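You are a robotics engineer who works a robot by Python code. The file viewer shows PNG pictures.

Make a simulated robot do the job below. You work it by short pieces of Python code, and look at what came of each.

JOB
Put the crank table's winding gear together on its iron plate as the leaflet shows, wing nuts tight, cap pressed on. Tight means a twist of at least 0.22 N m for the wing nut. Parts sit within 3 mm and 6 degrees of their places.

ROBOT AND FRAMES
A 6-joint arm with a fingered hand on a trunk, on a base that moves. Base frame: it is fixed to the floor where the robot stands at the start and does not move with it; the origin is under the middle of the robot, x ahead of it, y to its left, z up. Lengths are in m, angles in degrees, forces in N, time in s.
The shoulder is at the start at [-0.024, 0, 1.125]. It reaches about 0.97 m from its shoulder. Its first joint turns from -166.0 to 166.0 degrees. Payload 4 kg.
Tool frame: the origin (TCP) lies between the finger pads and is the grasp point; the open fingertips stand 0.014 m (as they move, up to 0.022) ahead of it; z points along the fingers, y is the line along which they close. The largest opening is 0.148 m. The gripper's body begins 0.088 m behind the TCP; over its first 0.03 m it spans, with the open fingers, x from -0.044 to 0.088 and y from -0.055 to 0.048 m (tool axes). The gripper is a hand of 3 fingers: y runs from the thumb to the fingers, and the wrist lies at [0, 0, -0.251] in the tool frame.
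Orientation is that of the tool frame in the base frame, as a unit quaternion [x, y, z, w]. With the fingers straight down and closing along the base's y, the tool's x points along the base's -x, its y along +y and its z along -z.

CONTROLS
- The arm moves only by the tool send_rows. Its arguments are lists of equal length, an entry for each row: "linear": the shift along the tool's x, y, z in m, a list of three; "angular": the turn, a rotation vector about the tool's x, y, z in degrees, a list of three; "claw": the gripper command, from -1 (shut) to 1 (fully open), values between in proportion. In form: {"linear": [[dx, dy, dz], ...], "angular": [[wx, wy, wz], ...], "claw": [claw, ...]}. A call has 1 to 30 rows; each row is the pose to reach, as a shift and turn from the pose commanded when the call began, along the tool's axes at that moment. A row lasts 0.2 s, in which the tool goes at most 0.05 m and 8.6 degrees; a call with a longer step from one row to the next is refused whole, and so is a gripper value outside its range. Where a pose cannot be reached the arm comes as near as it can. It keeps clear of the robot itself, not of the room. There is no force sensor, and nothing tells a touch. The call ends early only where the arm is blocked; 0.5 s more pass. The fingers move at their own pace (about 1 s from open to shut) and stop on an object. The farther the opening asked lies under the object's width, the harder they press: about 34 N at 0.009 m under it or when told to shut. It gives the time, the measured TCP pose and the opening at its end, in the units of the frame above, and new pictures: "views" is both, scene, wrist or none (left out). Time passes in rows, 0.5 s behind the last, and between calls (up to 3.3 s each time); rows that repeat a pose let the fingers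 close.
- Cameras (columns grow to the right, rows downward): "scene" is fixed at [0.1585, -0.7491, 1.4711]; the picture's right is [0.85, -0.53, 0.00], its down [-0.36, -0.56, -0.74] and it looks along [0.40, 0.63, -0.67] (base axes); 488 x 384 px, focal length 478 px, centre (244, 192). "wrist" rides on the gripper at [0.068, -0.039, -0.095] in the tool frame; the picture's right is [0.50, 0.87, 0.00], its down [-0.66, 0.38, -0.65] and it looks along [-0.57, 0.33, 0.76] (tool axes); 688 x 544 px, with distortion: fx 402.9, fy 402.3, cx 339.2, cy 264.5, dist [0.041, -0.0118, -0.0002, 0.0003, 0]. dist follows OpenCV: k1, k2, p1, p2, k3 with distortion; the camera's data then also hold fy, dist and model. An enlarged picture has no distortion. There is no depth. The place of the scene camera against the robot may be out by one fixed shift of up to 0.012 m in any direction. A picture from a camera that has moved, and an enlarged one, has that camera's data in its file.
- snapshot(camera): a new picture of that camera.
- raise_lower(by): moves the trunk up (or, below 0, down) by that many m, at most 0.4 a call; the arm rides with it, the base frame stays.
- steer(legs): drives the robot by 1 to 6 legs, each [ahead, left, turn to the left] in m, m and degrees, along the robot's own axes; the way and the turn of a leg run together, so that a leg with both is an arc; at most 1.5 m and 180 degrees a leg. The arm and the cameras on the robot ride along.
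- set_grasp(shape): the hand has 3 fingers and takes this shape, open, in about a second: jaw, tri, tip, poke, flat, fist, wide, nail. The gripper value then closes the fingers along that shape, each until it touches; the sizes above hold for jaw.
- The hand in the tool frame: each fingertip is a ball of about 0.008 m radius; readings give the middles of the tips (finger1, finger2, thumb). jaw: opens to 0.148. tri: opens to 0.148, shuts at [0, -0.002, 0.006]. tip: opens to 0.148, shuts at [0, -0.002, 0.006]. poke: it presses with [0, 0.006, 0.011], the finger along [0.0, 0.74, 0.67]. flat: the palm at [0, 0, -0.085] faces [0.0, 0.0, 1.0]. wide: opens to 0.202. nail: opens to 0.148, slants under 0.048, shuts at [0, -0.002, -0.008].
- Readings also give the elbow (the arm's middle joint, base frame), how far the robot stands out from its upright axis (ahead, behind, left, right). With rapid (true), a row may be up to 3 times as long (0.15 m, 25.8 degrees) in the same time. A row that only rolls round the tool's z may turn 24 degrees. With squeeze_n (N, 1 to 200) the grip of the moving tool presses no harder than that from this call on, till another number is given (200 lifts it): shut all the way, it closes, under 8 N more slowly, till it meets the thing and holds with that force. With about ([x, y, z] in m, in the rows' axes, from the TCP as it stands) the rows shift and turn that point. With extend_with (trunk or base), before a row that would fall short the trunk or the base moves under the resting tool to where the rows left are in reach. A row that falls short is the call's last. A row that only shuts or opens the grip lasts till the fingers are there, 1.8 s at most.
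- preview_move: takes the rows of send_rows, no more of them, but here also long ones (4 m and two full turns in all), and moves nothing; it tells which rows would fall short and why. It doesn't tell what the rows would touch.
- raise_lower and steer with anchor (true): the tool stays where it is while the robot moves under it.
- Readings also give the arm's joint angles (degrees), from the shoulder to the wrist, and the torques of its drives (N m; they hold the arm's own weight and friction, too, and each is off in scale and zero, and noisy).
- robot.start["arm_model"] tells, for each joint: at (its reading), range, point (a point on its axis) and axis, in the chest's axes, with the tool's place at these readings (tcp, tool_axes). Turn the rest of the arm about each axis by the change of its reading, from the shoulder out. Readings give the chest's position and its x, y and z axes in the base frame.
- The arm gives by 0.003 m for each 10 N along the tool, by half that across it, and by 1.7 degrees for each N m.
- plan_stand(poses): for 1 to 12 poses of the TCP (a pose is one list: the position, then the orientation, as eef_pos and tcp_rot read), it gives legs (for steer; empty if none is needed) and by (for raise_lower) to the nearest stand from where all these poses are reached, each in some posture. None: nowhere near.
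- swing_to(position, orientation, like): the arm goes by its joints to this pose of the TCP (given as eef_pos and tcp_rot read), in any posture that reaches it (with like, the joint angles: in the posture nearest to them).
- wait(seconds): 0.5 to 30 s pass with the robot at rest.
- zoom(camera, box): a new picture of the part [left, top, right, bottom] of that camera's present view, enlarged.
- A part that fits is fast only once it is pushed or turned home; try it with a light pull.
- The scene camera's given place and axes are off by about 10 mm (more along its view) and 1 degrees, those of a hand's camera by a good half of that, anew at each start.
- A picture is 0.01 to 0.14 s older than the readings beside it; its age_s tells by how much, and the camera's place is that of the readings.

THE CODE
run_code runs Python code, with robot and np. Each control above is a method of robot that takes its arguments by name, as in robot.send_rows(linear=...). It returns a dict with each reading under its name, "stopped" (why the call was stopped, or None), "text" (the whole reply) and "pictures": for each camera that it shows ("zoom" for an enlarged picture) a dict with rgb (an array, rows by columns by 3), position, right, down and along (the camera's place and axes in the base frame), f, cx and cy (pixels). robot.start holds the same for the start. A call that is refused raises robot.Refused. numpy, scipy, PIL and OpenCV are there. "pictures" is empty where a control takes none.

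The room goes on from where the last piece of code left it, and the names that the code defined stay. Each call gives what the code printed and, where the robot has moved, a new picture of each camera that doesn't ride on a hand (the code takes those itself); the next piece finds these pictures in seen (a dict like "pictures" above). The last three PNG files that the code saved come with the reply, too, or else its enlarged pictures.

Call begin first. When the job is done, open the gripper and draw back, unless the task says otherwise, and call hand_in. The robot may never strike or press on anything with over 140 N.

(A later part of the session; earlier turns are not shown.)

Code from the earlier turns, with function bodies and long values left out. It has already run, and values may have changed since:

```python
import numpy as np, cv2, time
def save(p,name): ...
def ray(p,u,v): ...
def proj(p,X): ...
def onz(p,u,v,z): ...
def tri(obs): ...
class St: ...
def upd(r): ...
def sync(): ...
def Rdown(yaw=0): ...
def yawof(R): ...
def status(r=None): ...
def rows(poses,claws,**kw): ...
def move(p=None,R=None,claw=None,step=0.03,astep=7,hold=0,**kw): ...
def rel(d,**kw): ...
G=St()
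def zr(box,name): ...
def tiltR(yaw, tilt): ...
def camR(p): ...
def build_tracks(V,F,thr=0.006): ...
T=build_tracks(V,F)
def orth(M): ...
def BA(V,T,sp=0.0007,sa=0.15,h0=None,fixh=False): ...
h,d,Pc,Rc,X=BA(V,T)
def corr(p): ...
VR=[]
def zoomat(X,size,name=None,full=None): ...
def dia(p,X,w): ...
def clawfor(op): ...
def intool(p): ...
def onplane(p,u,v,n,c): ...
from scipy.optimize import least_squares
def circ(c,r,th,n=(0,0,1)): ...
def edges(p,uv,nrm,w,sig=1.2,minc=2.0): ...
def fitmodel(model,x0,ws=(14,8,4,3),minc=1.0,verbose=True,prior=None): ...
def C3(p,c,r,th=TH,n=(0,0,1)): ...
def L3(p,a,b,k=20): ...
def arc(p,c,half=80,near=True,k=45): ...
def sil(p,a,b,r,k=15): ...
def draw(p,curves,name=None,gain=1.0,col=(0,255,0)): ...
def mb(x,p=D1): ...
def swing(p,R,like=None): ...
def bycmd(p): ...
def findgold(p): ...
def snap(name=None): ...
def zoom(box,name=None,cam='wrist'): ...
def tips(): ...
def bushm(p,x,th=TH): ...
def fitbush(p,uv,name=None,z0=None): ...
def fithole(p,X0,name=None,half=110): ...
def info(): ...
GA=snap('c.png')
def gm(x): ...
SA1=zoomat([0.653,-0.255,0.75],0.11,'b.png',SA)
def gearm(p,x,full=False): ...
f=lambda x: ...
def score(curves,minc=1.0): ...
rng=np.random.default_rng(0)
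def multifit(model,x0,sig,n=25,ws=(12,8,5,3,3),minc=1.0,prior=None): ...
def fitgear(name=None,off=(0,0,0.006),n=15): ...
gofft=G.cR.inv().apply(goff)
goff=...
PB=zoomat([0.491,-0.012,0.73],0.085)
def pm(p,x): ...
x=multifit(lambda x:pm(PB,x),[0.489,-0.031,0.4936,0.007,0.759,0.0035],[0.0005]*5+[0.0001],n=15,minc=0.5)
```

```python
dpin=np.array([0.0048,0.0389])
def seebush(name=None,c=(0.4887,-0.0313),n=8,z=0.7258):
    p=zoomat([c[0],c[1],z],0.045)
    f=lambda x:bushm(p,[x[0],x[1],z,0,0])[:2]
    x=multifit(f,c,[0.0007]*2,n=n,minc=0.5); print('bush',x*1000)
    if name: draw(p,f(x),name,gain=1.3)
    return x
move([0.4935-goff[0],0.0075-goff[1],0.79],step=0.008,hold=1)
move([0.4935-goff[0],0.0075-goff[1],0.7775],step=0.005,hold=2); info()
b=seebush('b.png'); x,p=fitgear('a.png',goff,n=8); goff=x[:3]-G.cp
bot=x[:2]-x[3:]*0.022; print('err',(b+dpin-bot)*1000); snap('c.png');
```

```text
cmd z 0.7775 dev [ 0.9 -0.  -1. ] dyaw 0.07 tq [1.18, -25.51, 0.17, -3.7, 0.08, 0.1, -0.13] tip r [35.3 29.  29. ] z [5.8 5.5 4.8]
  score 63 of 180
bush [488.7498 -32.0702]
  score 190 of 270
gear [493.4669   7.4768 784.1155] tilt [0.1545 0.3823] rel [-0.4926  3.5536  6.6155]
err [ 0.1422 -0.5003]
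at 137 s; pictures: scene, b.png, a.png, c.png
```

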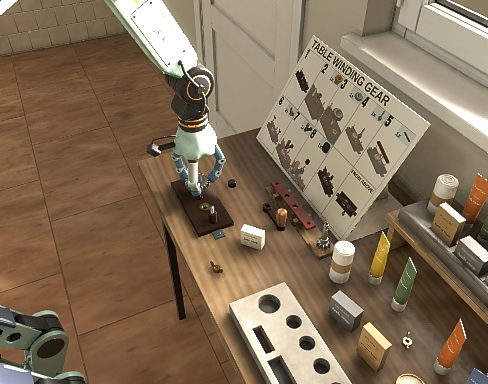

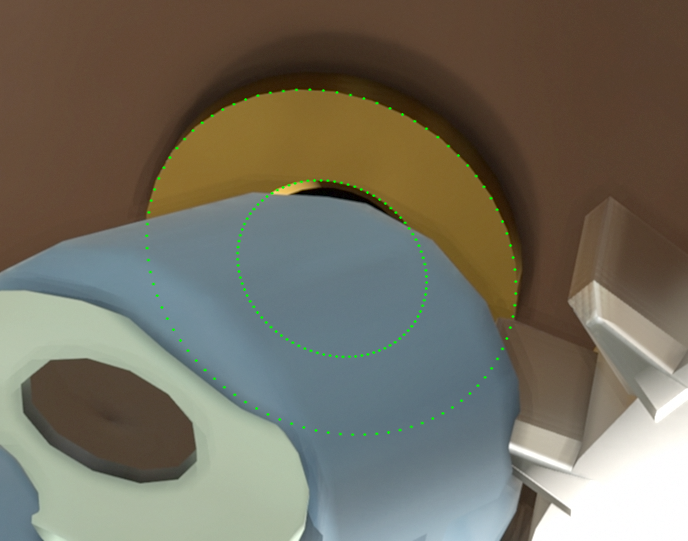

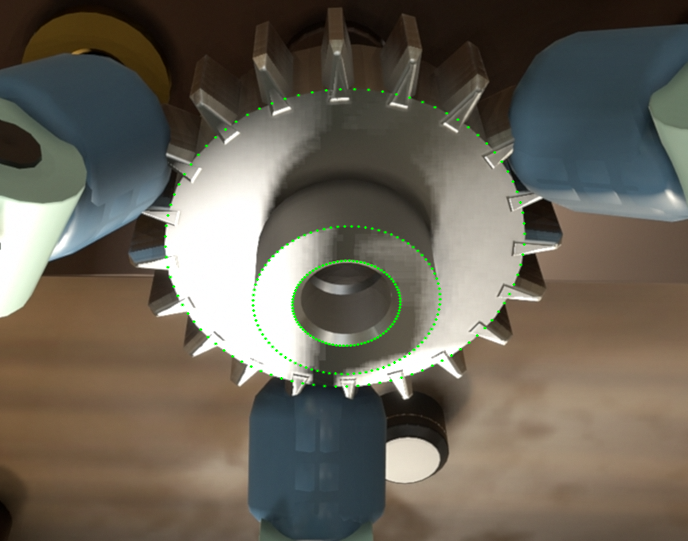

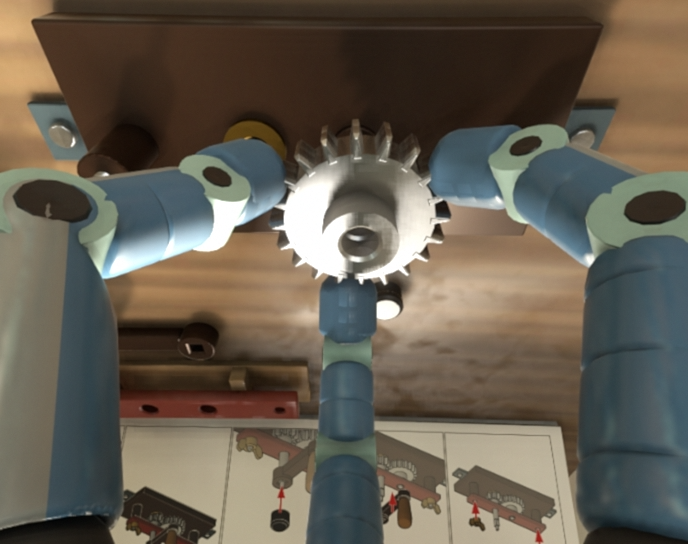

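```python
def descend(zend,dz=0.002,lim=2.5,base=None,quiet=False):
    base=G.last['joint torques'][1] if base is None else base
    while G.cp[2]>zend+1e-6:
        move([G.cp[0],G.cp[1],max(zend,G.cp[2]-dz)])
        if not quiet: info()
        if G.last['stopped'] or G.last['joint torques'][1]-base>lim:
            print('contact at cmd z %.4f'%G.cp[2], 'dtq %.2f'%(G.last['joint torques'][1]-base)); return False
    return True
rel([0.0001,-0.0004,0])
ok=descend(0.760,0.002,2.0,base=-25.4)
x,p=fitgear('a.png',goff,n=8)
```

```text
cmd z 0.7755 dev [0.9 0.7 0.3] dyaw 0.07 tq [1.05, -25.27, 0.04, -4.22, 0.09, -0.05, -0.11] tip r [35.3 29.  29. ] z [5.8 5.5 4.8]
cmd z 0.7735 dev [ 0.1  0.9 -0.6] dyaw 0.07 tq [0.85, -25.11, 0.01, -4.2, -0.01, 0.07, -0.09] tip r [35.3 29.  29. ] z [5.8 5.5 4.8]
cmd z 0.7715 dev [0.6 0.1 0.9] dyaw 0.07 tq [1.0, -25.27, -0.15, -3.89, 0.08, -0.13, -0.13] tip r [35.3 29.  29. ] z [5.8 5.5 4.8]
cmd z 0.7695 dev [ 0.2 -0.   0.3] dyaw 0.07 tq [0.85, -25.16, -0.08, -4.13, 0.04, -0.1, -0.11] tip r [35.3 29.  29. ] z [5.8 5.5 4.8]
cmd z 0.7675 dev [-0.6  0.2  0.1] dyaw 0.07 tq [1.2, -25.36, -0.02, -4.12, 0.05, -0.14, -0.12] tip r [35.3 29.  29. ] z [5.8 5.5 4.8]
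cmd z 0.7655 dev [ 0.4  0.5 -1.1] dyaw 0.07 tq [0.95, -25.29, 0.2, -3.94, -0.05, -0.1, -0.09] tip r [35.3 29.  28.3] z [5.8 5.5 5.6]
cmd z 0.7635 dev [-1.2 -0.7 -0.1] dyaw 0.07 tq [1.02, -25.07, 0.08, -3.96, 0.03, -0.05, -0.11] tip r [35.3 29.  28.3] z [5.8 5.5 5.6]
cmd z 0.7615 dev [-0.7  0.3 -0.7] dyaw 0.07 tq [1.06, -24.82, -0.14, -3.92, 0.08, -0.02, -0.11] tip r [35.3 29.  28.3] z [5.8 5.5 5.6]
cmd z 0.7600 dev [-0.8 -0.   0. ] dyaw 0.07 tq [1.06, -24.94, 0.05, -3.98, 0.05, -0.05, -0.14] tip r [35.3 29.  28.3] z [5.8 5.5 5.6]
  score 200 of 270
gear [493.5962   7.181  766.5951] tilt [0.1969 0.3548] rel [-0.4632  3.6578  6.5951]
at 142 s; pictures: scene, a.png
```

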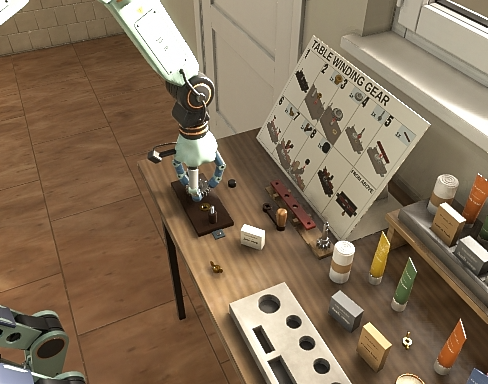

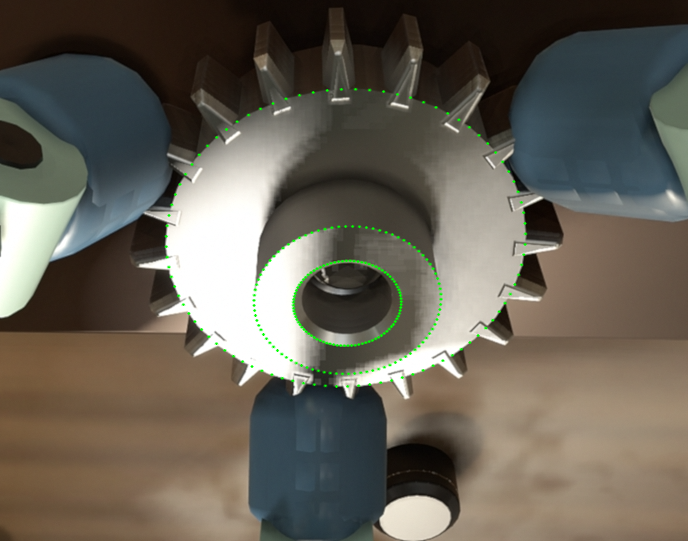

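```python
ok=descend(0.745,0.004,2.0,base=-25.0)
if ok: ok=descend(0.738,0.0015,2.0,base=-25.0)
x,p=fitgear('a.png',goff,n=8)
```

```text
cmd z 0.7560 dev [ 0.1  0.1 -0.8] dyaw 0.07 tq [1.0, -26.39, 0.05, -3.76, 0.09, -0.23, -0.11] tip r [35.3 29.  28.3] z [5.8 5.5 5.6]
cmd z 0.7520 dev [-0.2  0.9  0.6] dyaw 0.07 tq [1.2, -24.99, -0.08, -4.08, 0.04, -0.2, -0.12] tip r [35.3 29.  28.3] z [5.8 5.5 5.6]
cmd z 0.7480 dev [-0.7  0.4 -0.9] dyaw 0.07 tq [1.11, -25.2, 0.21, -3.88, 0.05, -0.13, -0.11] tip r [35.3 29.  28.3] z [5.8 5.5 5.6]
cmd z 0.7450 dev [0.2 0.4 0.3] dyaw 0.07 tq [0.95, -26.07, 0.13, -3.52, 0.07, -0.16, -0.12] tip r [35.3 29.  28.3] z [5.8 5.5 5.6]
cmd z 0.7435 dev [0.6 0.1 0.1] dyaw 0.07 tq [1.16, -25.73, -0.34, -3.64, 0.07, -0.1, -0.12] tip r [35.3 29.  28.3] z [5.8 5.5 5.6]
cmd z 0.7420 dev [0.2 1.3 0.6] dyaw 0.07 tq [0.87, -25.25, -0.06, -3.72, 0.07, -0.07, -0.11] tip r [35.3 29.  28.3] z [5.8 5.5 5.6]
cmd z 0.7405 dev [0.2 1.3 1.6] dyaw 0.07 tq [0.96, -23.6, -0.04, -3.66, 0.17, -0.2, -0.15] tip r [34.9 29.  28.3] z [4.3 5.5 5.6]
cmd z 0.7390 dev [0.1 0.1 3.1] dyaw 0.07 tq [1.06, -21.76, -0.05, -3.01, 0.12, -0.24, -0.17] tip r [34.9 29.  28.3] z [4.3 5.5 5.6]
contact at cmd z 0.7390 dtq 3.24
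  score 176 of 270
gear [493.603    7.1313 745.8127] tilt [0.1135 0.2218] rel [-0.4565  3.608   6.8127]
at 146 s; pictures: scene, a.png
```

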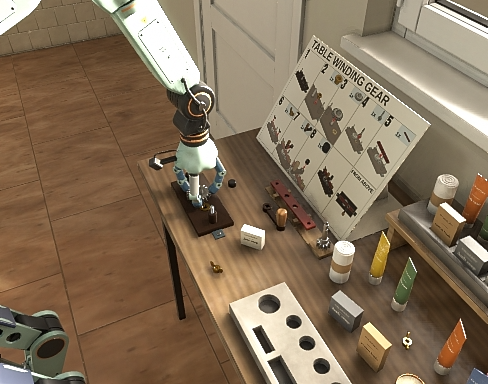

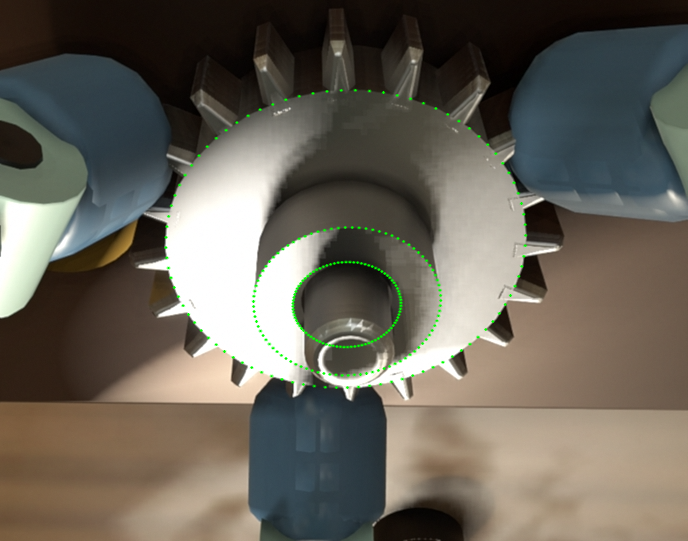

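```python
move([G.cp[0],G.cp[1],0.7412]); move(claw=clawfor(0.068),hold=3); tips()
move([G.cp[0],G.cp[1],0.80],step=0.01); move([0.49,-0.01,0.82],claw=clawfor(0.12),hold=3)
p=zoomat([0.492,-0.008,0.735],0.11); 
f=lambda x:gearm(p,[*x,0,0]); x=multifit(f,[0.4935,0.007,0.748],[0.001]*3,n=8); print(x*1000); draw(p,f(x),'a.png'); GP=p; xgear=x
move([0.55,-0.15,0.88]); move([0.62,-0.245,0.88],Rdown(-36.8),hold=2); status()
SB=snap('c.png'); SB1=zoomat([0.653,-0.255,0.76],0.10,'b.png',SB)
```

```text
open 0.0692 tips r [41.2 40.7 41.8] z [5.8 6.  5.3] mean [ 0.1 -0.2  5.7]
  score 190 of 270
[492.9955   7.7606 748.4436]
t 153.4 p [ 0.619  -0.2459  0.88  ] yaw -36.7 z-axis [ 0.001  0.002 -1.   ] open 0.1183 stop None q [21.1, 59.5, 0.0, 48.1, 3.2, 65.5, -75.6]
at 153 s; pictures: scene, a.png, c.png, b.png
```

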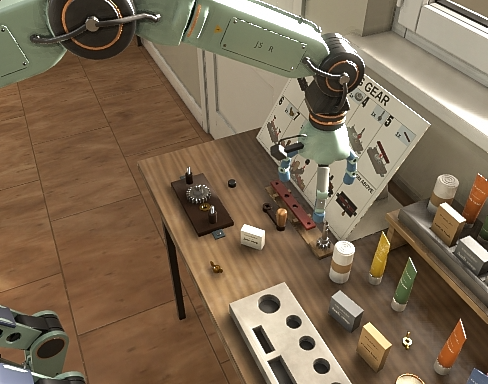

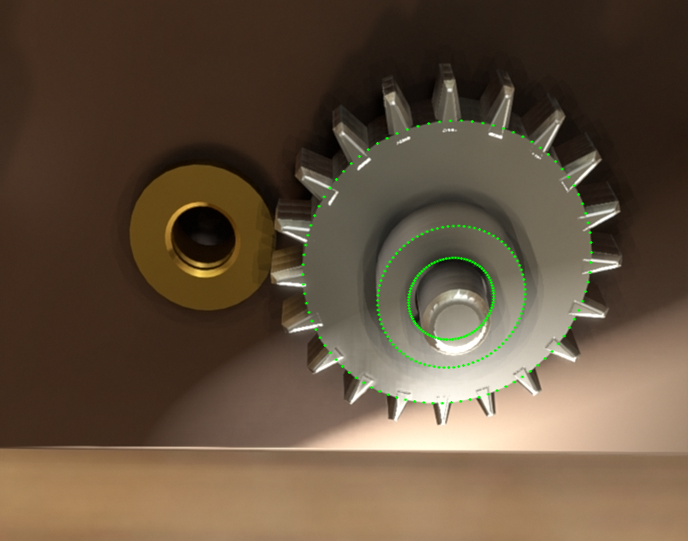

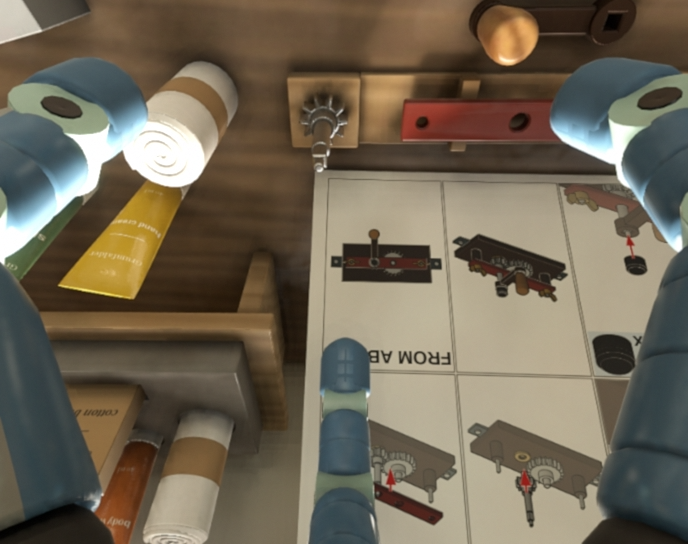

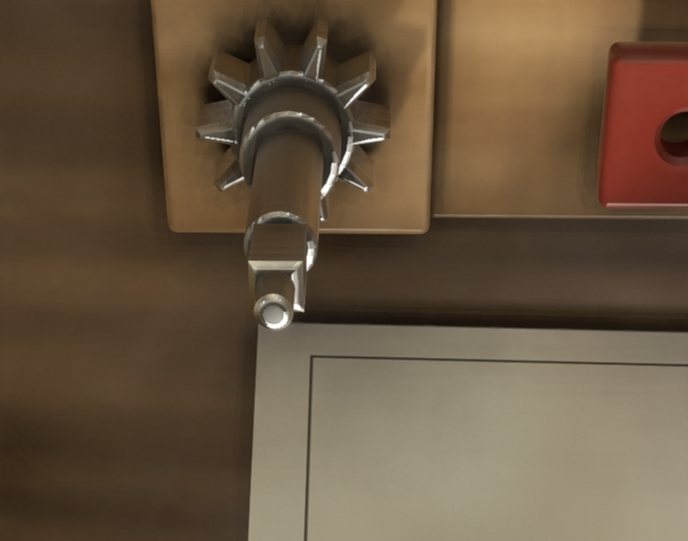

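```python
tip,res=tri([(SA1,288,401),(SB1,274,314)]); print('tip',tip,res)
def zon(p,u,v,xy):
    o,d=ray(p,u,v); t=((np.array(xy)-o[:2])@d[:2])/(d[:2]@d[:2]); X=o+t*d; return X
for n,uv in [('sq top c',(287,363)),('shaft top',(292,312)),('hub top',(300,196)),('teeth top',(302,158))]: print(n,zon(SA1,*uv,tip[:2]))
print('teeth',tri([(SA1,213,153),(SB1,197,135)]),tri([(SA1,391,155),(SB1,389,135)]))
print('block',tri([(SA1,187,213),(SB1,170,231)]),tri([(SA1,427,215),(SB1,428,233)]))
print('leaflet corner',tri([(SA1,317,315),(SB1,312,356)]))
print('towel top',tri([(SB,163,153),(GA,238,438),(VR[4],183,398)]))
pts=X if False else None
Xs=np.array([tri([(VR[i],u,v) for i,u,v in t[0]])[0] for t in T]); m=(Xs[:,0]>0.7)&(Xs[:,1]>-0.24)&(Xs[:,1]<0.12)&(Xs[:,2]>0.725)
co=least_squares(lambda c:Xs[m][:,0]-(c[0]+c[1]*Xs[m][:,1]+c[2]*(Xs[m][:,2]-0.71)),[0.7,0,0.5],loss='cauchy',f_scale=0.002).x; print('leaflet x=',co,Xs[m].max(0))
zoom([300,205,350,265],'a.png',cam='scene');
```

```text
tip [ 0.6438 -0.2616  0.7898] [0.0005 0.0005]
sq top c [ 0.6438 -0.2616  0.7818]
shaft top [ 0.6439 -0.2613  0.7704]
hub top [ 0.6439 -0.2612  0.7413]
teeth top [ 0.6439 -0.2612  0.7306]
teeth (array([ 0.6434, -0.2771,  0.7275]), array([0.0007, 0.0007])) (array([ 0.6465, -0.2472,  0.7282]), array([0.0006, 0.0006]))
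block (array([ 0.6635, -0.2864,  0.7161]), array([0.0009, 0.0009])) (array([ 0.6692, -0.2428,  0.7153]), array([0.0007, 0.0007]))
leaflet corner (array([ 0.6894, -0.2656,  0.717 ]), array([0.0006, 0.0006]))
towel top (array([ 0.6248, -0.3325,  0.7978]), array([0.0007, 0.0007, 0.0005]))
leaflet x= [0.7157 0.1389 0.5788] [0.8011 0.1189 0.8794]
at 153 s; pictures: a.png
```

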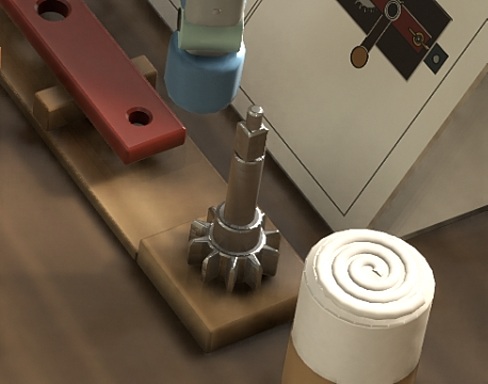

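```python
move(claw=clawfor(0.04),hold=3)
move([0.6445,-0.2618,0.86],Rdown(-75),hold=2); 
SC=snap(); SC1=zoomat([0.6445,-0.2618,0.755],0.075,'a.png',SC)
move([0.6445,-0.2618,0.815],step=0.01,hold=2); info()
SD=snap('c.png'); SD1=zoomat([0.6445,-0.2618,0.755],0.075,'b.png',SD)
```

```text
cmd z 0.8150 dev [-0.6  0.9  0.3] dyaw 0.11 tq [2.32, -30.6, -0.14, -6.45, 0.09, -0.06, -0.12] tip r [28.1 27.6 28. ] z [5.6 6.4 5.8]
at 159 s; pictures: scene, a.png, c.png, b.png
```

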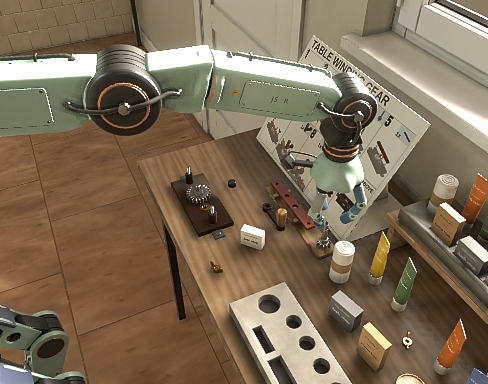

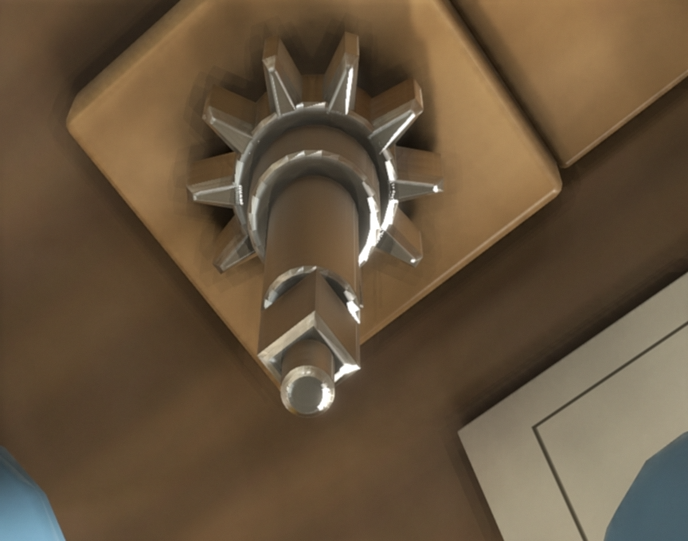

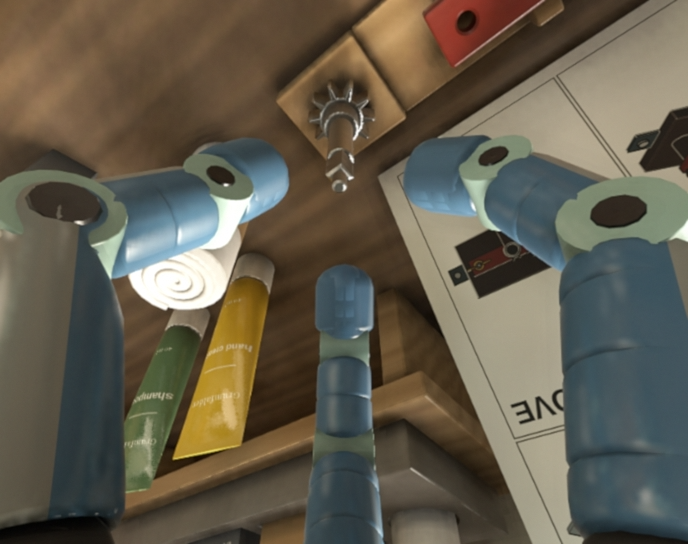

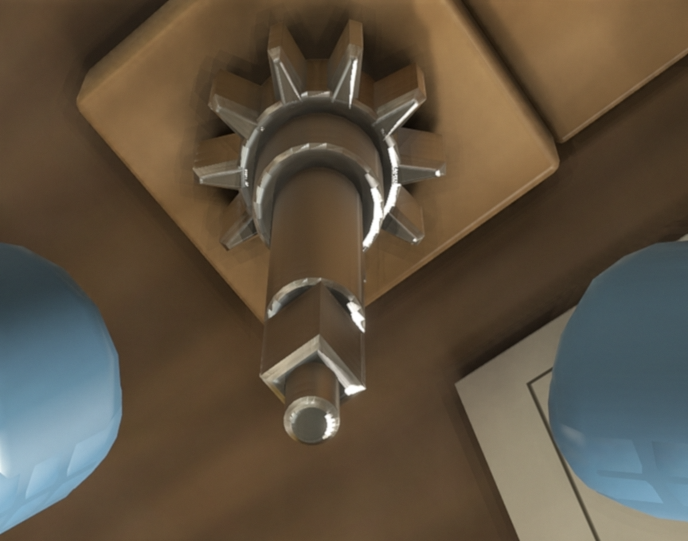

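```python
tip,res=tri([(SA1,288,401),(SB1,274,314),(SC1,307,392),(SD1,311,423)]); print('tip',tip,res)
def shaftm(p,c,n,phi,d):
    # c: centre of the tip's top face
    n=np.array(n,float); n/=np.linalg.norm(n); c=np.array(c)
    out=[C3(p,c-n*0.001,d[0],np.linspace(0,2*np.pi,40),n),
         C3(p,c-n*d[1],d[2],arc(p,c,70,k=30),n),
         C3(p,c-n*d[3],d[4],arc(p,c,90,k=40),n),
         C3(p,c-n*d[5],d[4],arc(p,c,70,k=30),n),
         C3(p,c-n*(d[3]-0.0008),d[2],arc(p,c,70,k=30),n)]
    out+=sil(p,c-n*(d[1]+0.001),c-n*(d[3]-0.003),d[2])
    a=np.array([1.,0,0]); a-=n*(a@n); a/=np.linalg.norm(a); b=np.cross(n,a)
    cam=np.array(p['position'])-c
    for k in range(10):
        t=phi+k*np.pi/5; e=np.cos(t)*a+np.sin(t)*b; s=np.cross(n,e)
        if e@cam/np.linalg.norm(cam[:2])>0.1:
            q=c-n*d[6]+e*d[7]; out.append(L3(p,q-s*0.0005,q+s*0.0005,4))
    return out
d0=np.array([0.003,0.0205,0.006,0.0492,0.008,0.0595,0.0705,0.0157])
def f(x): return shaftm(SC1,[x[0],x[1],tip[2]],[0,0,1],x[4],x[5:])+shaftm(SD1,[x[2],x[3],tip[2]],[0,0,1],x[4],x[5:])
c1=onz(SC1,307,392,tip[2]); c2=onz(SD1,311,423,tip[2]); print(c1,c2)
x=multifit(f,[*c1[:2],*c2[:2],np.radians(82),*d0],[1e-4]*4+[0.01]+[0,4e-4,0,4e-4,0,4e-4,4e-4,2e-4],n=15,ws=(6,4,3,3)); print(x[:4]*1000,np.degrees(x[4]),x[5:]*1000)
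save(np.hstack([draw(SC1,f(x),gain=1.3),draw(SD1,f(x),gain=1.3)]),'a.png'); xs=x
```

```text
tip [ 0.6403 -0.2613  0.7945] [0.0011 0.001  0.0008 0.0003]
[ 0.6402 -0.2621  0.7945] [ 0.64   -0.2612  0.7945]
  score 153 of 432
[ 640.0683 -262.0161  639.8937 -261.2199] 80.45965554826128 [ 2.5789 19.2235  6.1748 48.9466  8.5056 57.4388 71.0281 15.3445]
at 159 s; pictures: a.png
```

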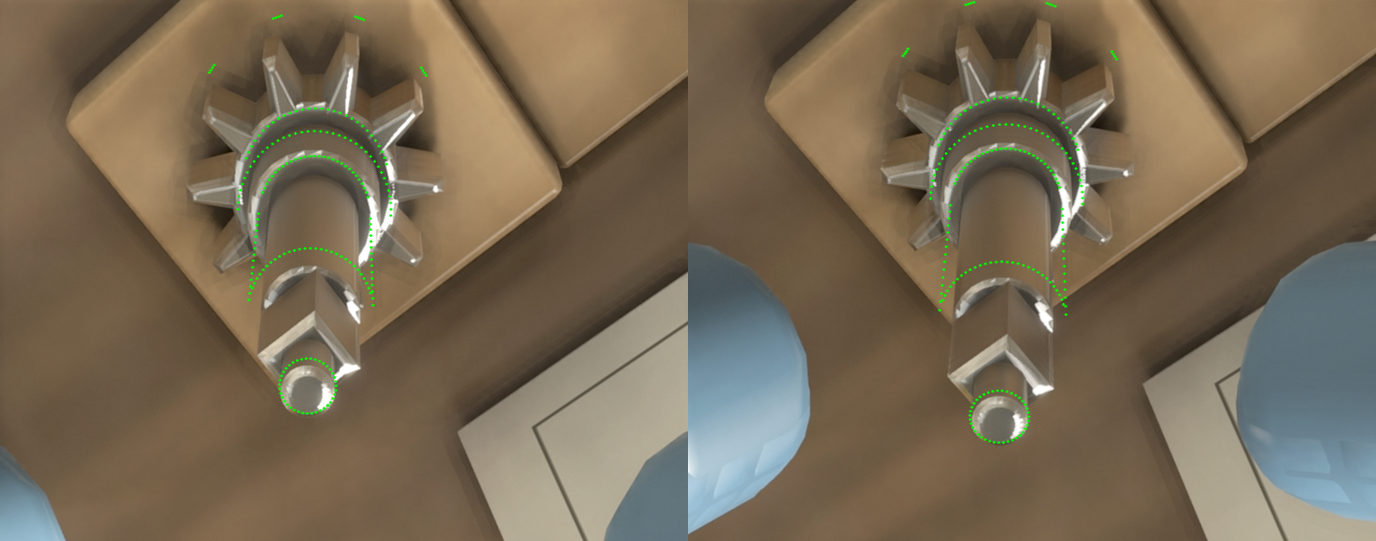

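```python
print(tri([(SC1,307,392),(SD1,311,423)]), tri([(SC1,189,193),(SD1,195,175)]),tri([(SC1,440,188),(SD1,443,173)]))
zt=0.7935
c1=onz(SC1,307,392,zt); c2=onz(SD1,311,423,zt); print(c1,c2)
d0=np.array([0.0025,0.0205,0.005,0.0495,0.0075,0.059,0.0695,0.0143])
def f(x): return shaftm(SC1,[x[0],x[1],zt],[0,0,1],x[4],x[5:])+shaftm(SD1,[x[2],x[3],zt],[0,0,1],x[4],x[5:])
x=multifit(f,[*c1[:2],*c2[:2],np.radians(82),*d0],[1e-4]*4+[0.01]+[0,6e-4,0,6e-4,0,6e-4,4e-4,2e-4],n=25,ws=(6,4,3,3)); print(x[:4]*1000,np.degrees(x[4]),x[5:]*1000)
save(np.hstack([draw(SC1,f(x),gain=1.3),draw(SD1,f(x),gain=1.3)]),'a.png'); xs=x
```

```text
(array([ 0.6418, -0.2635,  0.7894]), array([0.0002, 0.0002])) (array([ 0.6326, -0.2763,  0.7237]), array([0.0001, 0.0001])) (array([ 0.6522, -0.2529,  0.7301]), array([0.0003, 0.0003]))
[ 0.6405 -0.2624  0.7935] [ 0.6403 -0.2617  0.7935]
Traceback (most recent call last):
  File "code46", line 7, in <module>
    x=multifit(f,[*c1[:2],*c2[:2],np.radians(82),*d0],[1e-4]*4+[0.01]+[0,6e-4,0,6e-4,0,6e-4,4e-4,2e-4],n=25,ws=(6,4,3,3)); print(x[:4]*1000,np.degrees(x[4]),x[5:]*1000)
  File "code36", line 17, in multifit
    print('  score',best[0],'of',sum(len(c[1]) for c in model(best[1])))
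                    ~~~~^^^
TypeError: 'NoneType' object is not subscriptable
at 159 s; pictures: none, as the robot has not moved
```

```python
SV=[]
for y in (-140,-75,-10,40):
    move([0.642,-0.2625,0.835],Rdown(y),hold=3); print((G.p-G.cp)*1000)
    SV.append(zoomat([0.642,-0.2625,0.757],0.075))
move([0.642,-0.2625,0.835],Rdown(-75),hold=1)
save(np.vstack([np.hstack([SV[0]['rgb'],SV[1]['rgb']]),np.hstack([SV[2]['rgb'],SV[3]['rgb']])]),'a.png')
```

```text
[ 0.8 -0.1  0.1]
[ 0.1 -0.2  0.2]
[-0.1 -0.3 -0.2]
[-0.1  0.3  0.2]
at 173 s; pictures: scene, a.png
```

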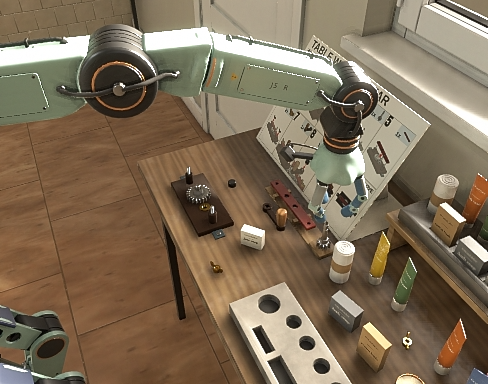

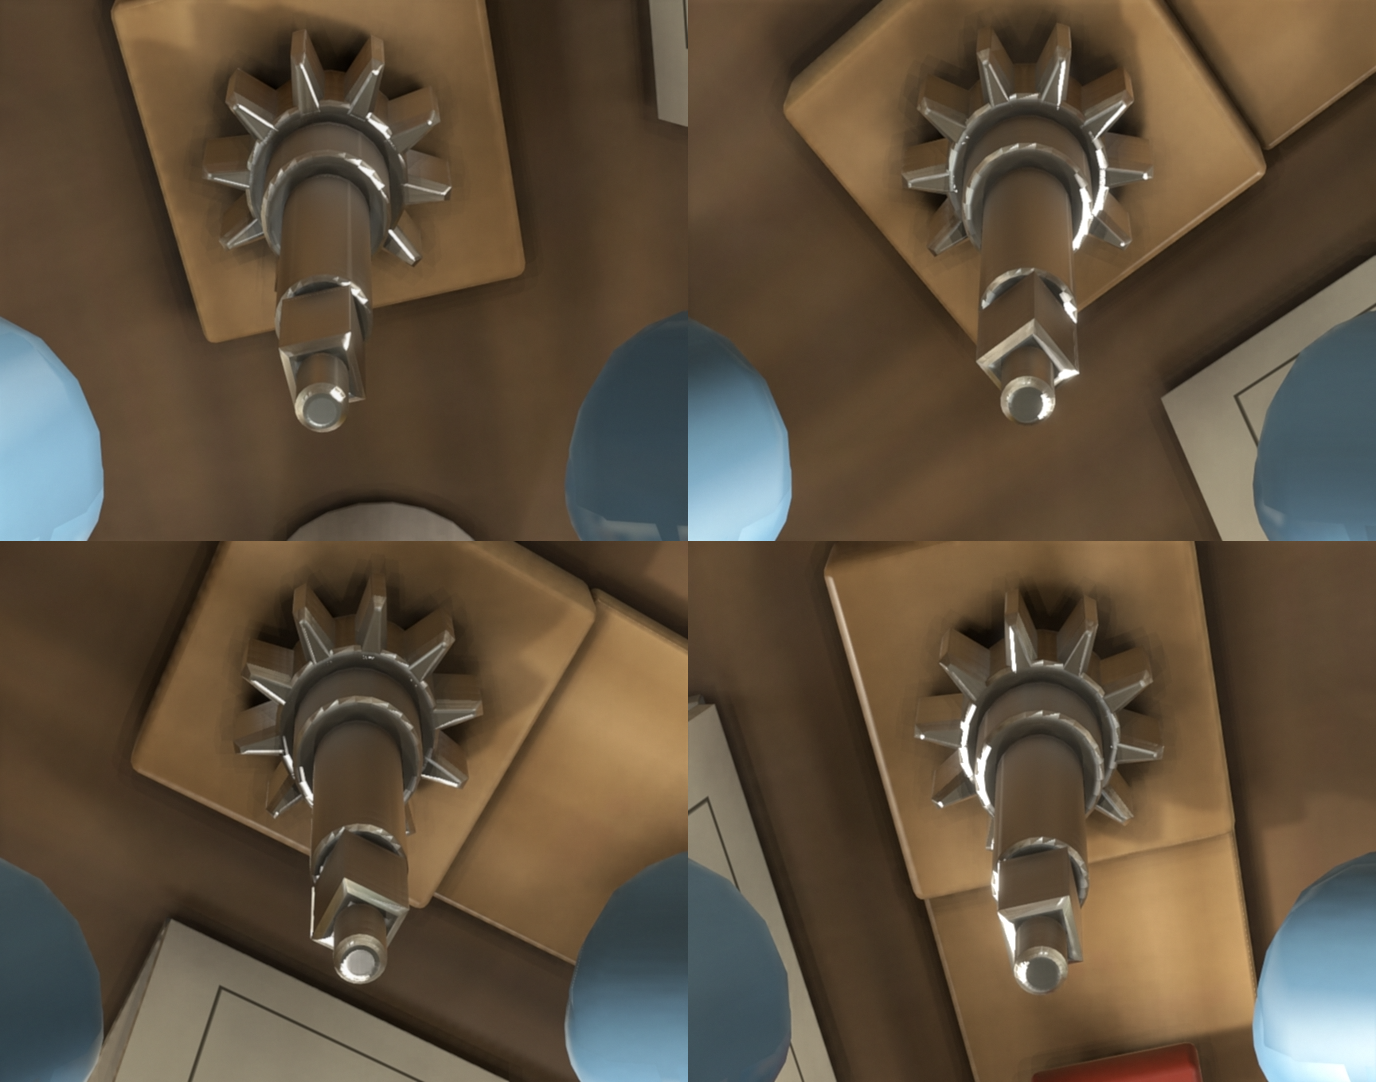

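```python
tuv=[(321.5,410),(1028-688,403),(360,963-541),(1042-688,971-541)]
tip,res=tri([(p,*uv) for p,uv in zip(SV,tuv)]); print(tip,res)
def shaftm(p,c,n,phi,d,phi0=None):
    n=np.array(n,float); n/=np.linalg.norm(n); c=np.array(c)
    out=[C3(p,c-n*0.0008,d[0],np.linspace(0,2*np.pi,40),n),
         C3(p,c-n*d[1],d[2],arc(p,c,70,k=30),n),
         C3(p,c-n*d[3],d[4],arc(p,c,90,k=40),n),
         C3(p,c-n*d[5],d[8],arc(p,c,70,k=30),n),
         C3(p,c-n*(d[3]-0.0008),d[2],arc(p,c,70,k=30),n)]
    out+=sil(p,c-n*(d[1]+0.001),c-n*(d[3]-0.003),d[2])
    a=np.array([1.,0,0]); a-=n*(a@n); a/=np.linalg.norm(a); b=np.cross(n,a)
    cam=p['position']-p['cp']; az=np.arctan2(cam[1],cam[0]); phi0=G.phi0 if phi0 is None else phi0
    for k in range(10):
        t=phi+k*np.pi/5; e=np.cos(t)*a+np.sin(t)*b; s=np.cross(n,e)
        if np.cos(phi0+k*np.pi/5-az)>0.1:
            q=c-n*d[6]+e*d[7]; out.append(L3(p,q-s*0.0005,q+s*0.0005,4))
            for sg in (1,-1):
                if sg*np.sin(phi0+k*np.pi/5-az)>0.25: out.append(L3(p,q+sg*s*0.0007,q+sg*s*0.0007+n*0.008,5))
    return out
G.phi0=np.radians(82); zt=tip[2]
cs=[onz(p,*uv,zt)[:2] for p,uv in zip(SV,tuv)]
d0=np.array([0.0025,0.0208,0.005,0.0505,0.0075,0.061,0.0715,0.0146,0.0092])
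def f(x): return sum([shaftm(p,[x[2*i],x[2*i+1],zt],[0,0,1],x[8],x[9:]) for i,p in enumerate(SV)],[])
x=multifit(f,[*np.ravel(cs),np.radians(82),*d0],[1e-4]*8+[0.01]+[0,6e-4,0,6e-4,0,6e-4,6e-4,2e-4,2e-4],n=10,ws=(6,4,3,3)); print(x[:8]*1000,np.degrees(x[8]),x[9:]*1000)
ims=[draw(p,f(x),gain=1.3) for p in SV]; save(np.vstack([np.hstack(ims[:2]),np.hstack(ims[2:])]),'a.png'); xs=x
```

```text
[ 0.6409 -0.2611  0.7929] [0.0005 0.0005 0.0005 0.0004]
  score 528 of 956
[ 640.482  -260.8421  640.4108 -261.5855  641.0038 -261.1325  641.5148 -261.1473] 83.33389184378134 [ 2.4638 19.4296  4.9338 48.3222  7.3587 59.2008 67.4286 15.02    9.3739]
at 173 s; pictures: a.png
```

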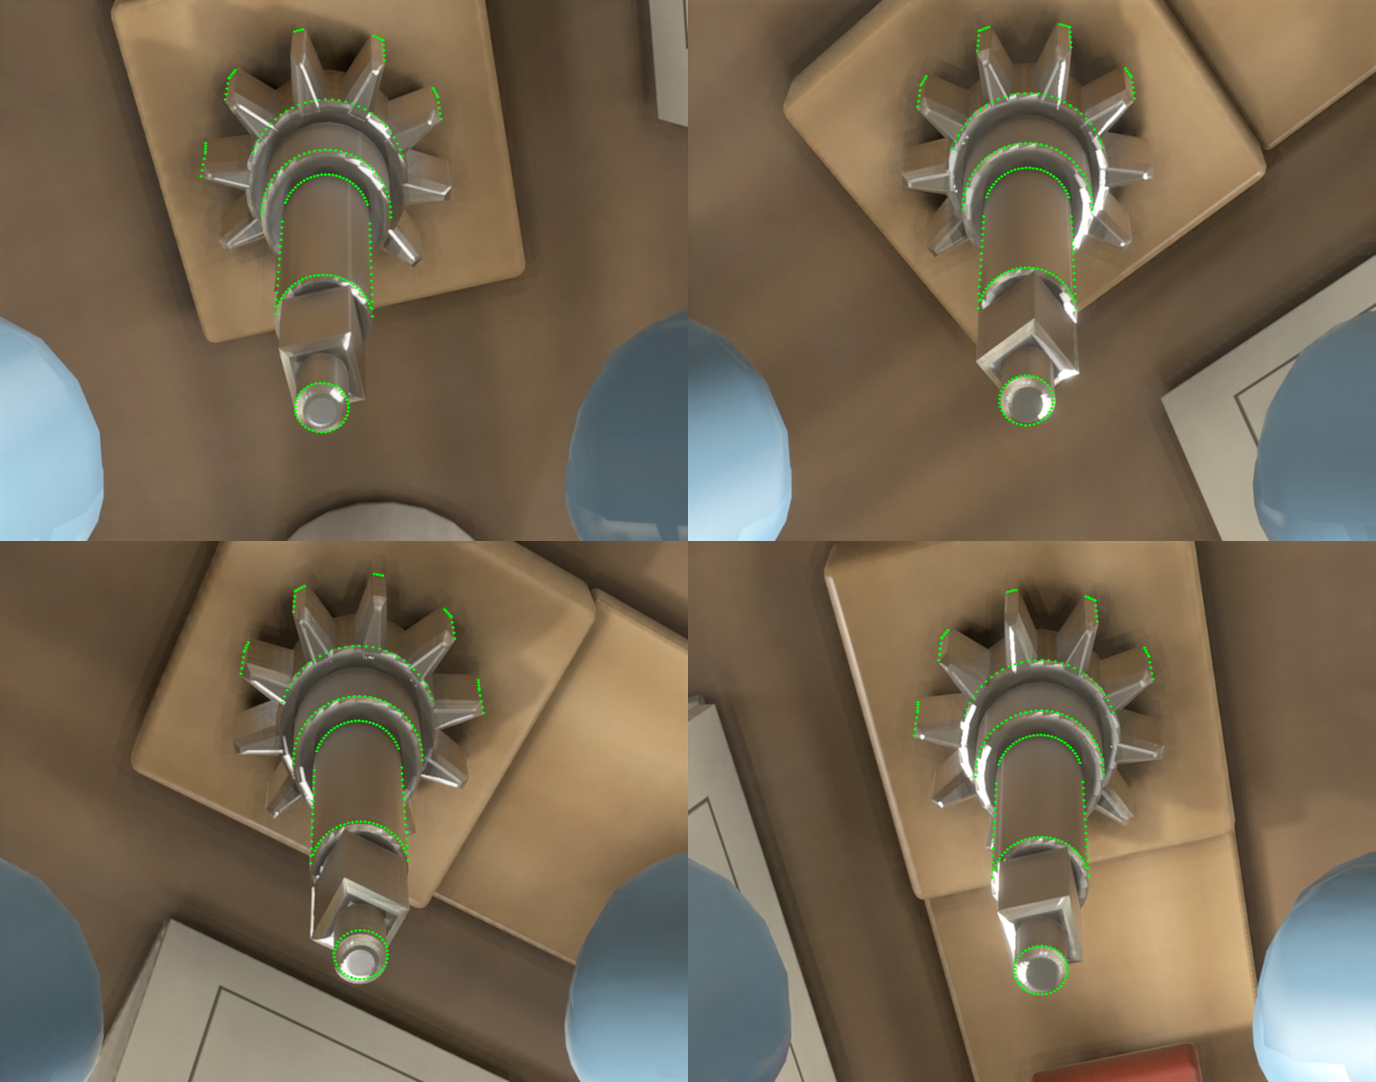

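```python
DS=xs[9:].copy()
move([0.6405,-0.2614,0.80],Rdown(-75),claw=clawfor(0.028),step=0.008,hold=1)
move([0.6405,-0.2614,0.769],step=0.008,hold=2); info()
def fitshaft(name=None,off=(0,0,0.024),phi=None,tilt=(0,0),n=12,sig=1.0):
    p=zoomat(G.cp+np.array(off)+[0,0,-0.033],0.095)
    phi=G.phi0 if phi is None else phi
    f=lambda x:shaftm(p,x[:3],[x[3],x[4],1],x[5],DS)
    x=multifit(f,[*(G.cp+off),*tilt,phi],np.array([0.0007,0.0007,0.0005,0.012,0.012,0.02])*sig,n=n,ws=(10,6,4,3,3))
    nn=np.array([x[3],x[4],1]); nn/=np.linalg.norm(nn)
    print('tip',x[:3]*1000,'tilt,phi',np.degrees(x[3:]),'rel',(x[:3]-G.cp)*1000,'foot rel',(x[:3]-0.08*nn-G.cp)*1000)
    if name: draw(p,f(x),name,gain=1.3)
    return x,p
x,p=fitshaft('a.png')
move(claw=-1,squeeze_n=15,hold=3); info(); tips()
x,p=fitshaft('b.png',sig=1.5); snap('c.png');
```

```text
cmd z 0.7690 dev [-0.4 -0.3  0.1] dyaw 0.11 tq [2.28, -30.59, 0.23, -6.42, 0.08, -0.07, -0.13] tip r [21.6 22.6 22. ] z [6.3 5.7 5.6]
  score 127 of 236
tip [ 640.9301 -261.3512  793.133 ] tilt,phi [-0.6758  0.744  82.5122] rel [ 0.4301  0.0488 24.133 ] foot rel [  1.3736  -0.9898 -55.8547]
cmd z 0.7690 dev [-0.3 -0.4  0. ] dyaw 0.11 tq [2.28, -30.7, 0.03, -6.96, 0.09, 0.02, -0.15] tip r [ 9.9 11.7  9.4] z [5.8 5.4 4.8]
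open 0.0056 tips r [ 9.9 11.7  9.4] z [5.8 5.4 4.8] mean [-0.7  0.3  5.3]
  score 107 of 236
tip [ 641.6091 -261.2346  794.4277] tilt,phi [ 0.9401  0.3709 85.7404] rel [ 1.1091  0.1654 25.4277] foot rel [ -0.2032  -0.3524 -54.5599]
at 178 s; pictures: scene, a.png, b.png, c.png
```

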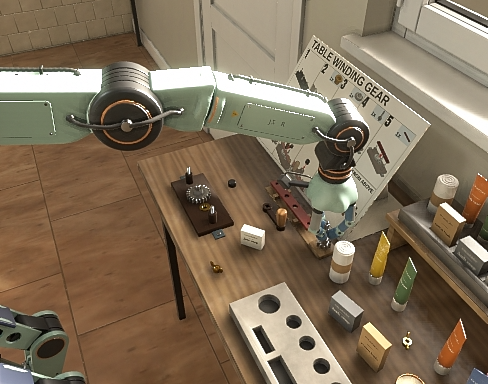

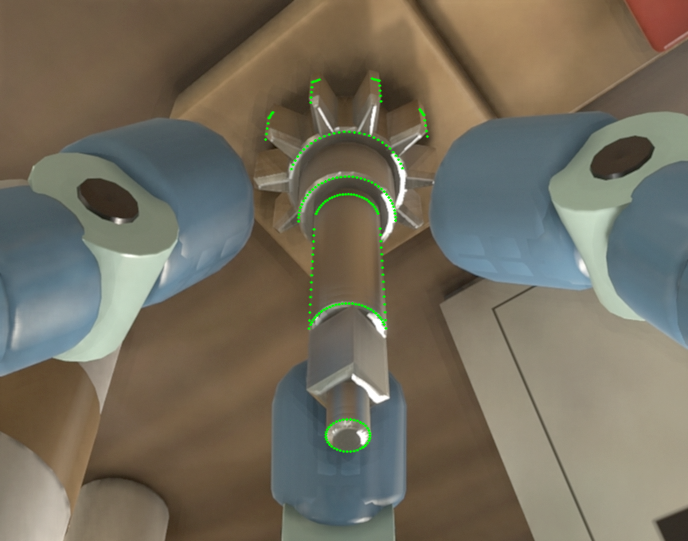

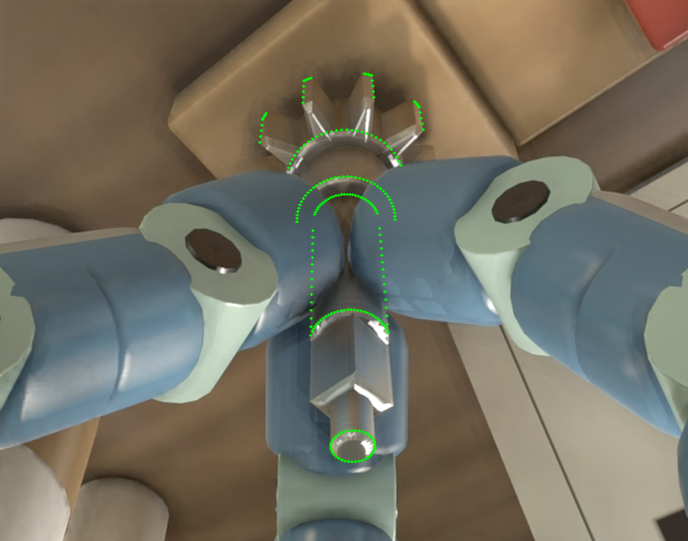

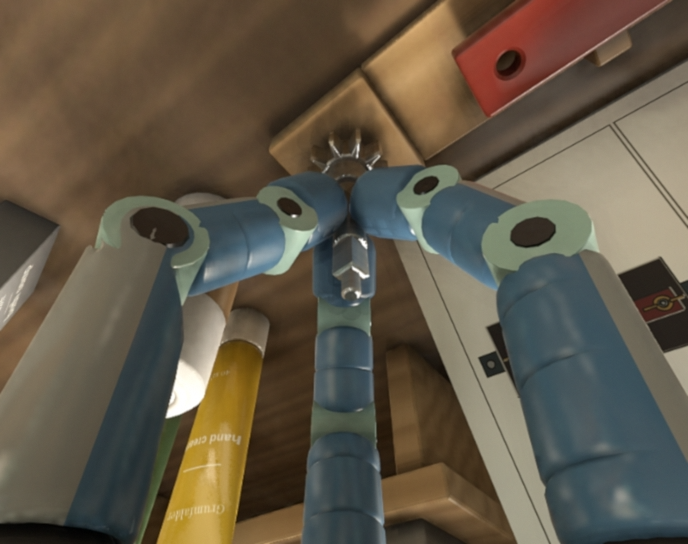

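```python
DS[6]=0.0692; DS[7]=0.0148
rel([0,0,0.006],step=0.002,hold=1); info()
rel([0,0,0.014],step=0.003,hold=1); info()
x,p=fitshaft('a.png',off=(0.001,0,0.0245),phi=np.radians(85),sig=1.5,n=20)
zoom([300,195,355,265],'b.png',cam='scene');
```

```text
cmd z 0.7750 dev [ 1.  -0.8 -0.2] dyaw 0.11 tq [2.36, -30.04, 0.1, -6.75, 0.05, 0.13, -0.13] tip r [ 9.9 11.7  9.4] z [5.8 5.4 4.8]
cmd z 0.7890 dev [ 0.3  0.3 -1.4] dyaw 0.11 tq [2.14, -30.35, -0.02, -6.98, 0.08, 0.09, -0.13] tip r [ 9.9 11.7  9.4] z [5.8 5.4 4.8]
<string>:42: RuntimeWarning: invalid value encountered in sqrt
  score 91 of 236
tip [ 642.8141 -262.3333  812.8065] tilt,phi [ 1.2491  0.7832 78.6653] rel [ 2.3141 -0.9333 23.8065] foot rel [  0.5706  -2.0265 -56.167 ]
at 180 s; pictures: scene, a.png, b.png
```

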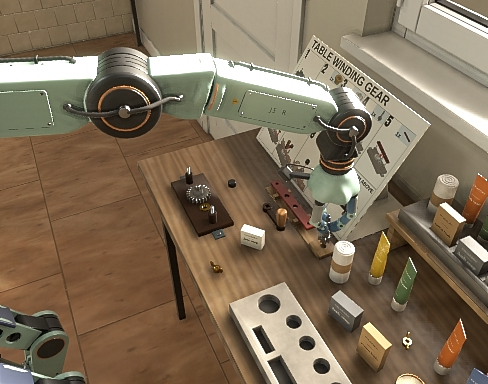

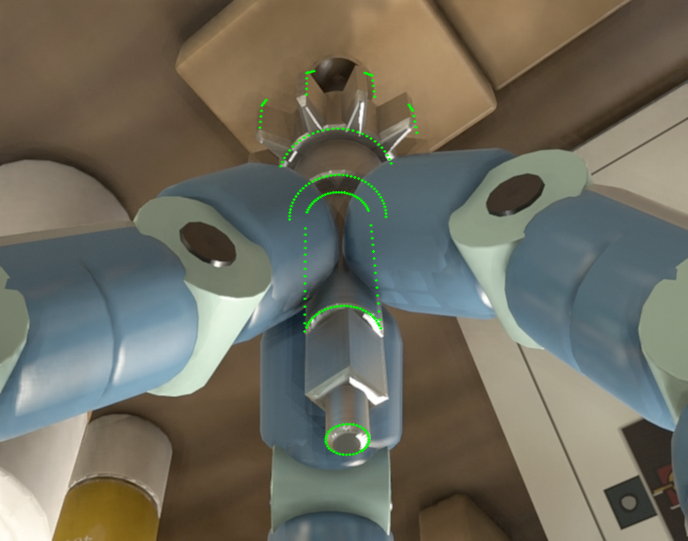

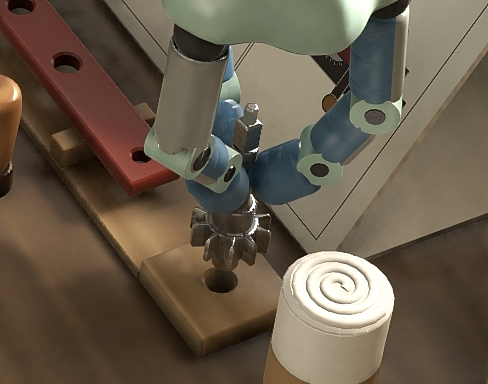

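```python
move([0.6405,-0.2614,0.86],step=0.012); move([0.4885,-0.030,0.85],step=0.015); move([0.4885,-0.030,0.815],step=0.008,hold=2); info()
b=seebush('b.png')
x,p=fitshaft('a.png',off=(0.002,-0.0009,0.024),phi=np.radians(80),tilt=(0.02,0.012),sig=1.5,n=25); xsf=x
SZ=zoom([180,165,235,225],'c.png',cam='scene');
```

```text
cmd z 0.8150 dev [-0.2  0.3  0.2] dyaw 0.11 tq [1.14, -24.09, -0.08, -3.83, 0.08, -0.06, -0.1] tip r [9.9 9.8 9.4] z [5.8 5.4 4.8]
  score 88 of 180
bush [488.3886 -32.14  ]
  score 108 of 236
tip [489.4047 -29.1095 840.7583] tilt,phi [ 0.4906  1.2535 89.3934] rel [ 0.9047  0.8905 25.7583] foot rel [  0.2198  -0.8593 -54.2196]
at 187 s; pictures: scene, b.png, a.png, c.png
```

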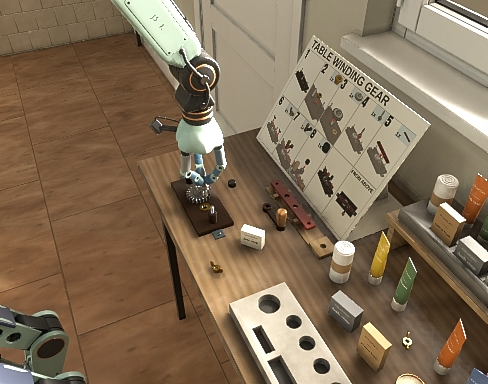

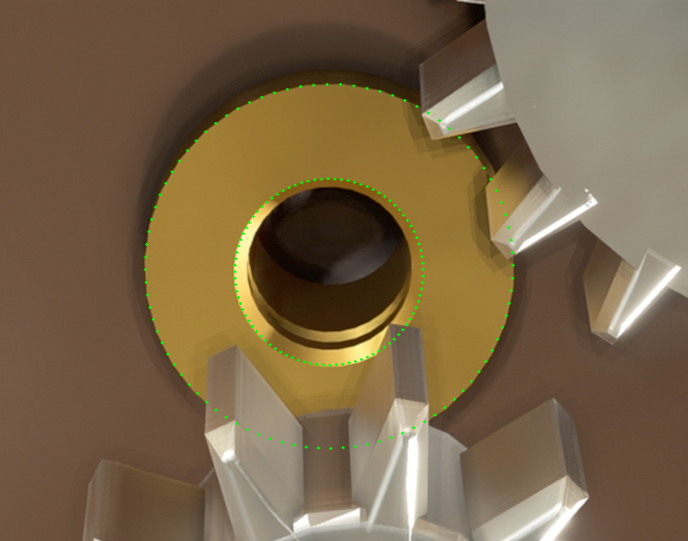

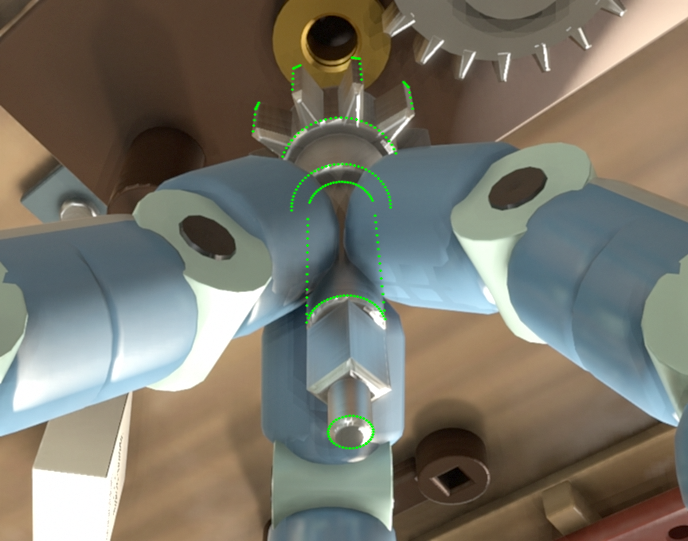

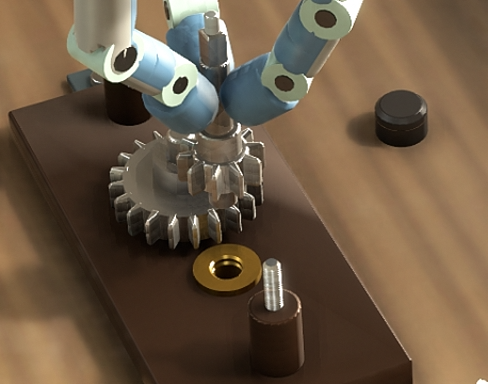

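```python
pz=zoomat([0.4887,-0.0313,0.7258],0.045)
t1=onz(pz,437,128,0.738); t2=onz(pz,508,250,0.738); gc=b+dpin
print(t1,t2,[np.degrees(np.arctan2(*(t[:2]-gc)[::-1])) for t in (t1,t2)],[np.linalg.norm(t[:2]-gc) for t in (t1,t2)],np.degrees(np.arctan2(*(-dpin)[::-1])))
foot=xsf[:2]-0.08*xsf[3:5]
move([G.cp[0]+b[0]-foot[0],G.cp[1]+b[1]-foot[1],0.80],Rdown(-80),step=0.005,astep=2)
move([G.cp[0],G.cp[1],0.788],step=0.004,hold=2); info()
G.phi0=np.radians(84)
x,p=fitshaft('a.png',off=(0.001,0.0008,0.0255),phi=np.radians(84),tilt=(0.01,0.02),sig=1.3,n=25); xsf=x
b2=seebush('b.png')
SZ=zoom([185,175,230,225],'c.png',cam='scene');
```

```text
[ 0.4834 -0.0181  0.738 ] [ 0.4917 -0.02    0.738 ] [np.float64(-111.49489943543523), np.float64(-93.1772785424619)] [np.float64(0.02673047131582648), np.float64(0.026808689993149323)] -97.03435854558246
cmd z 0.7880 dev [-0.7  1.7 -0.6] dyaw 0.23 tq [1.09, -24.56, 0.21, -3.37, 0.07, -0.06, -0.11] tip r [10.6  9.8  8.4] z [5.6 5.4 4.9]
  score 114 of 240
tip [489.3105 -30.6012 813.8513] tilt,phi [ 0.5636  0.8469 84.6696] rel [ 1.1415  0.6791 25.8513] foot rel [  0.3546  -0.5033 -54.1361]
  score 82 of 180
bush [488.0401 -32.2121]
at 190 s; pictures: scene, a.png, b.png, c.png
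```

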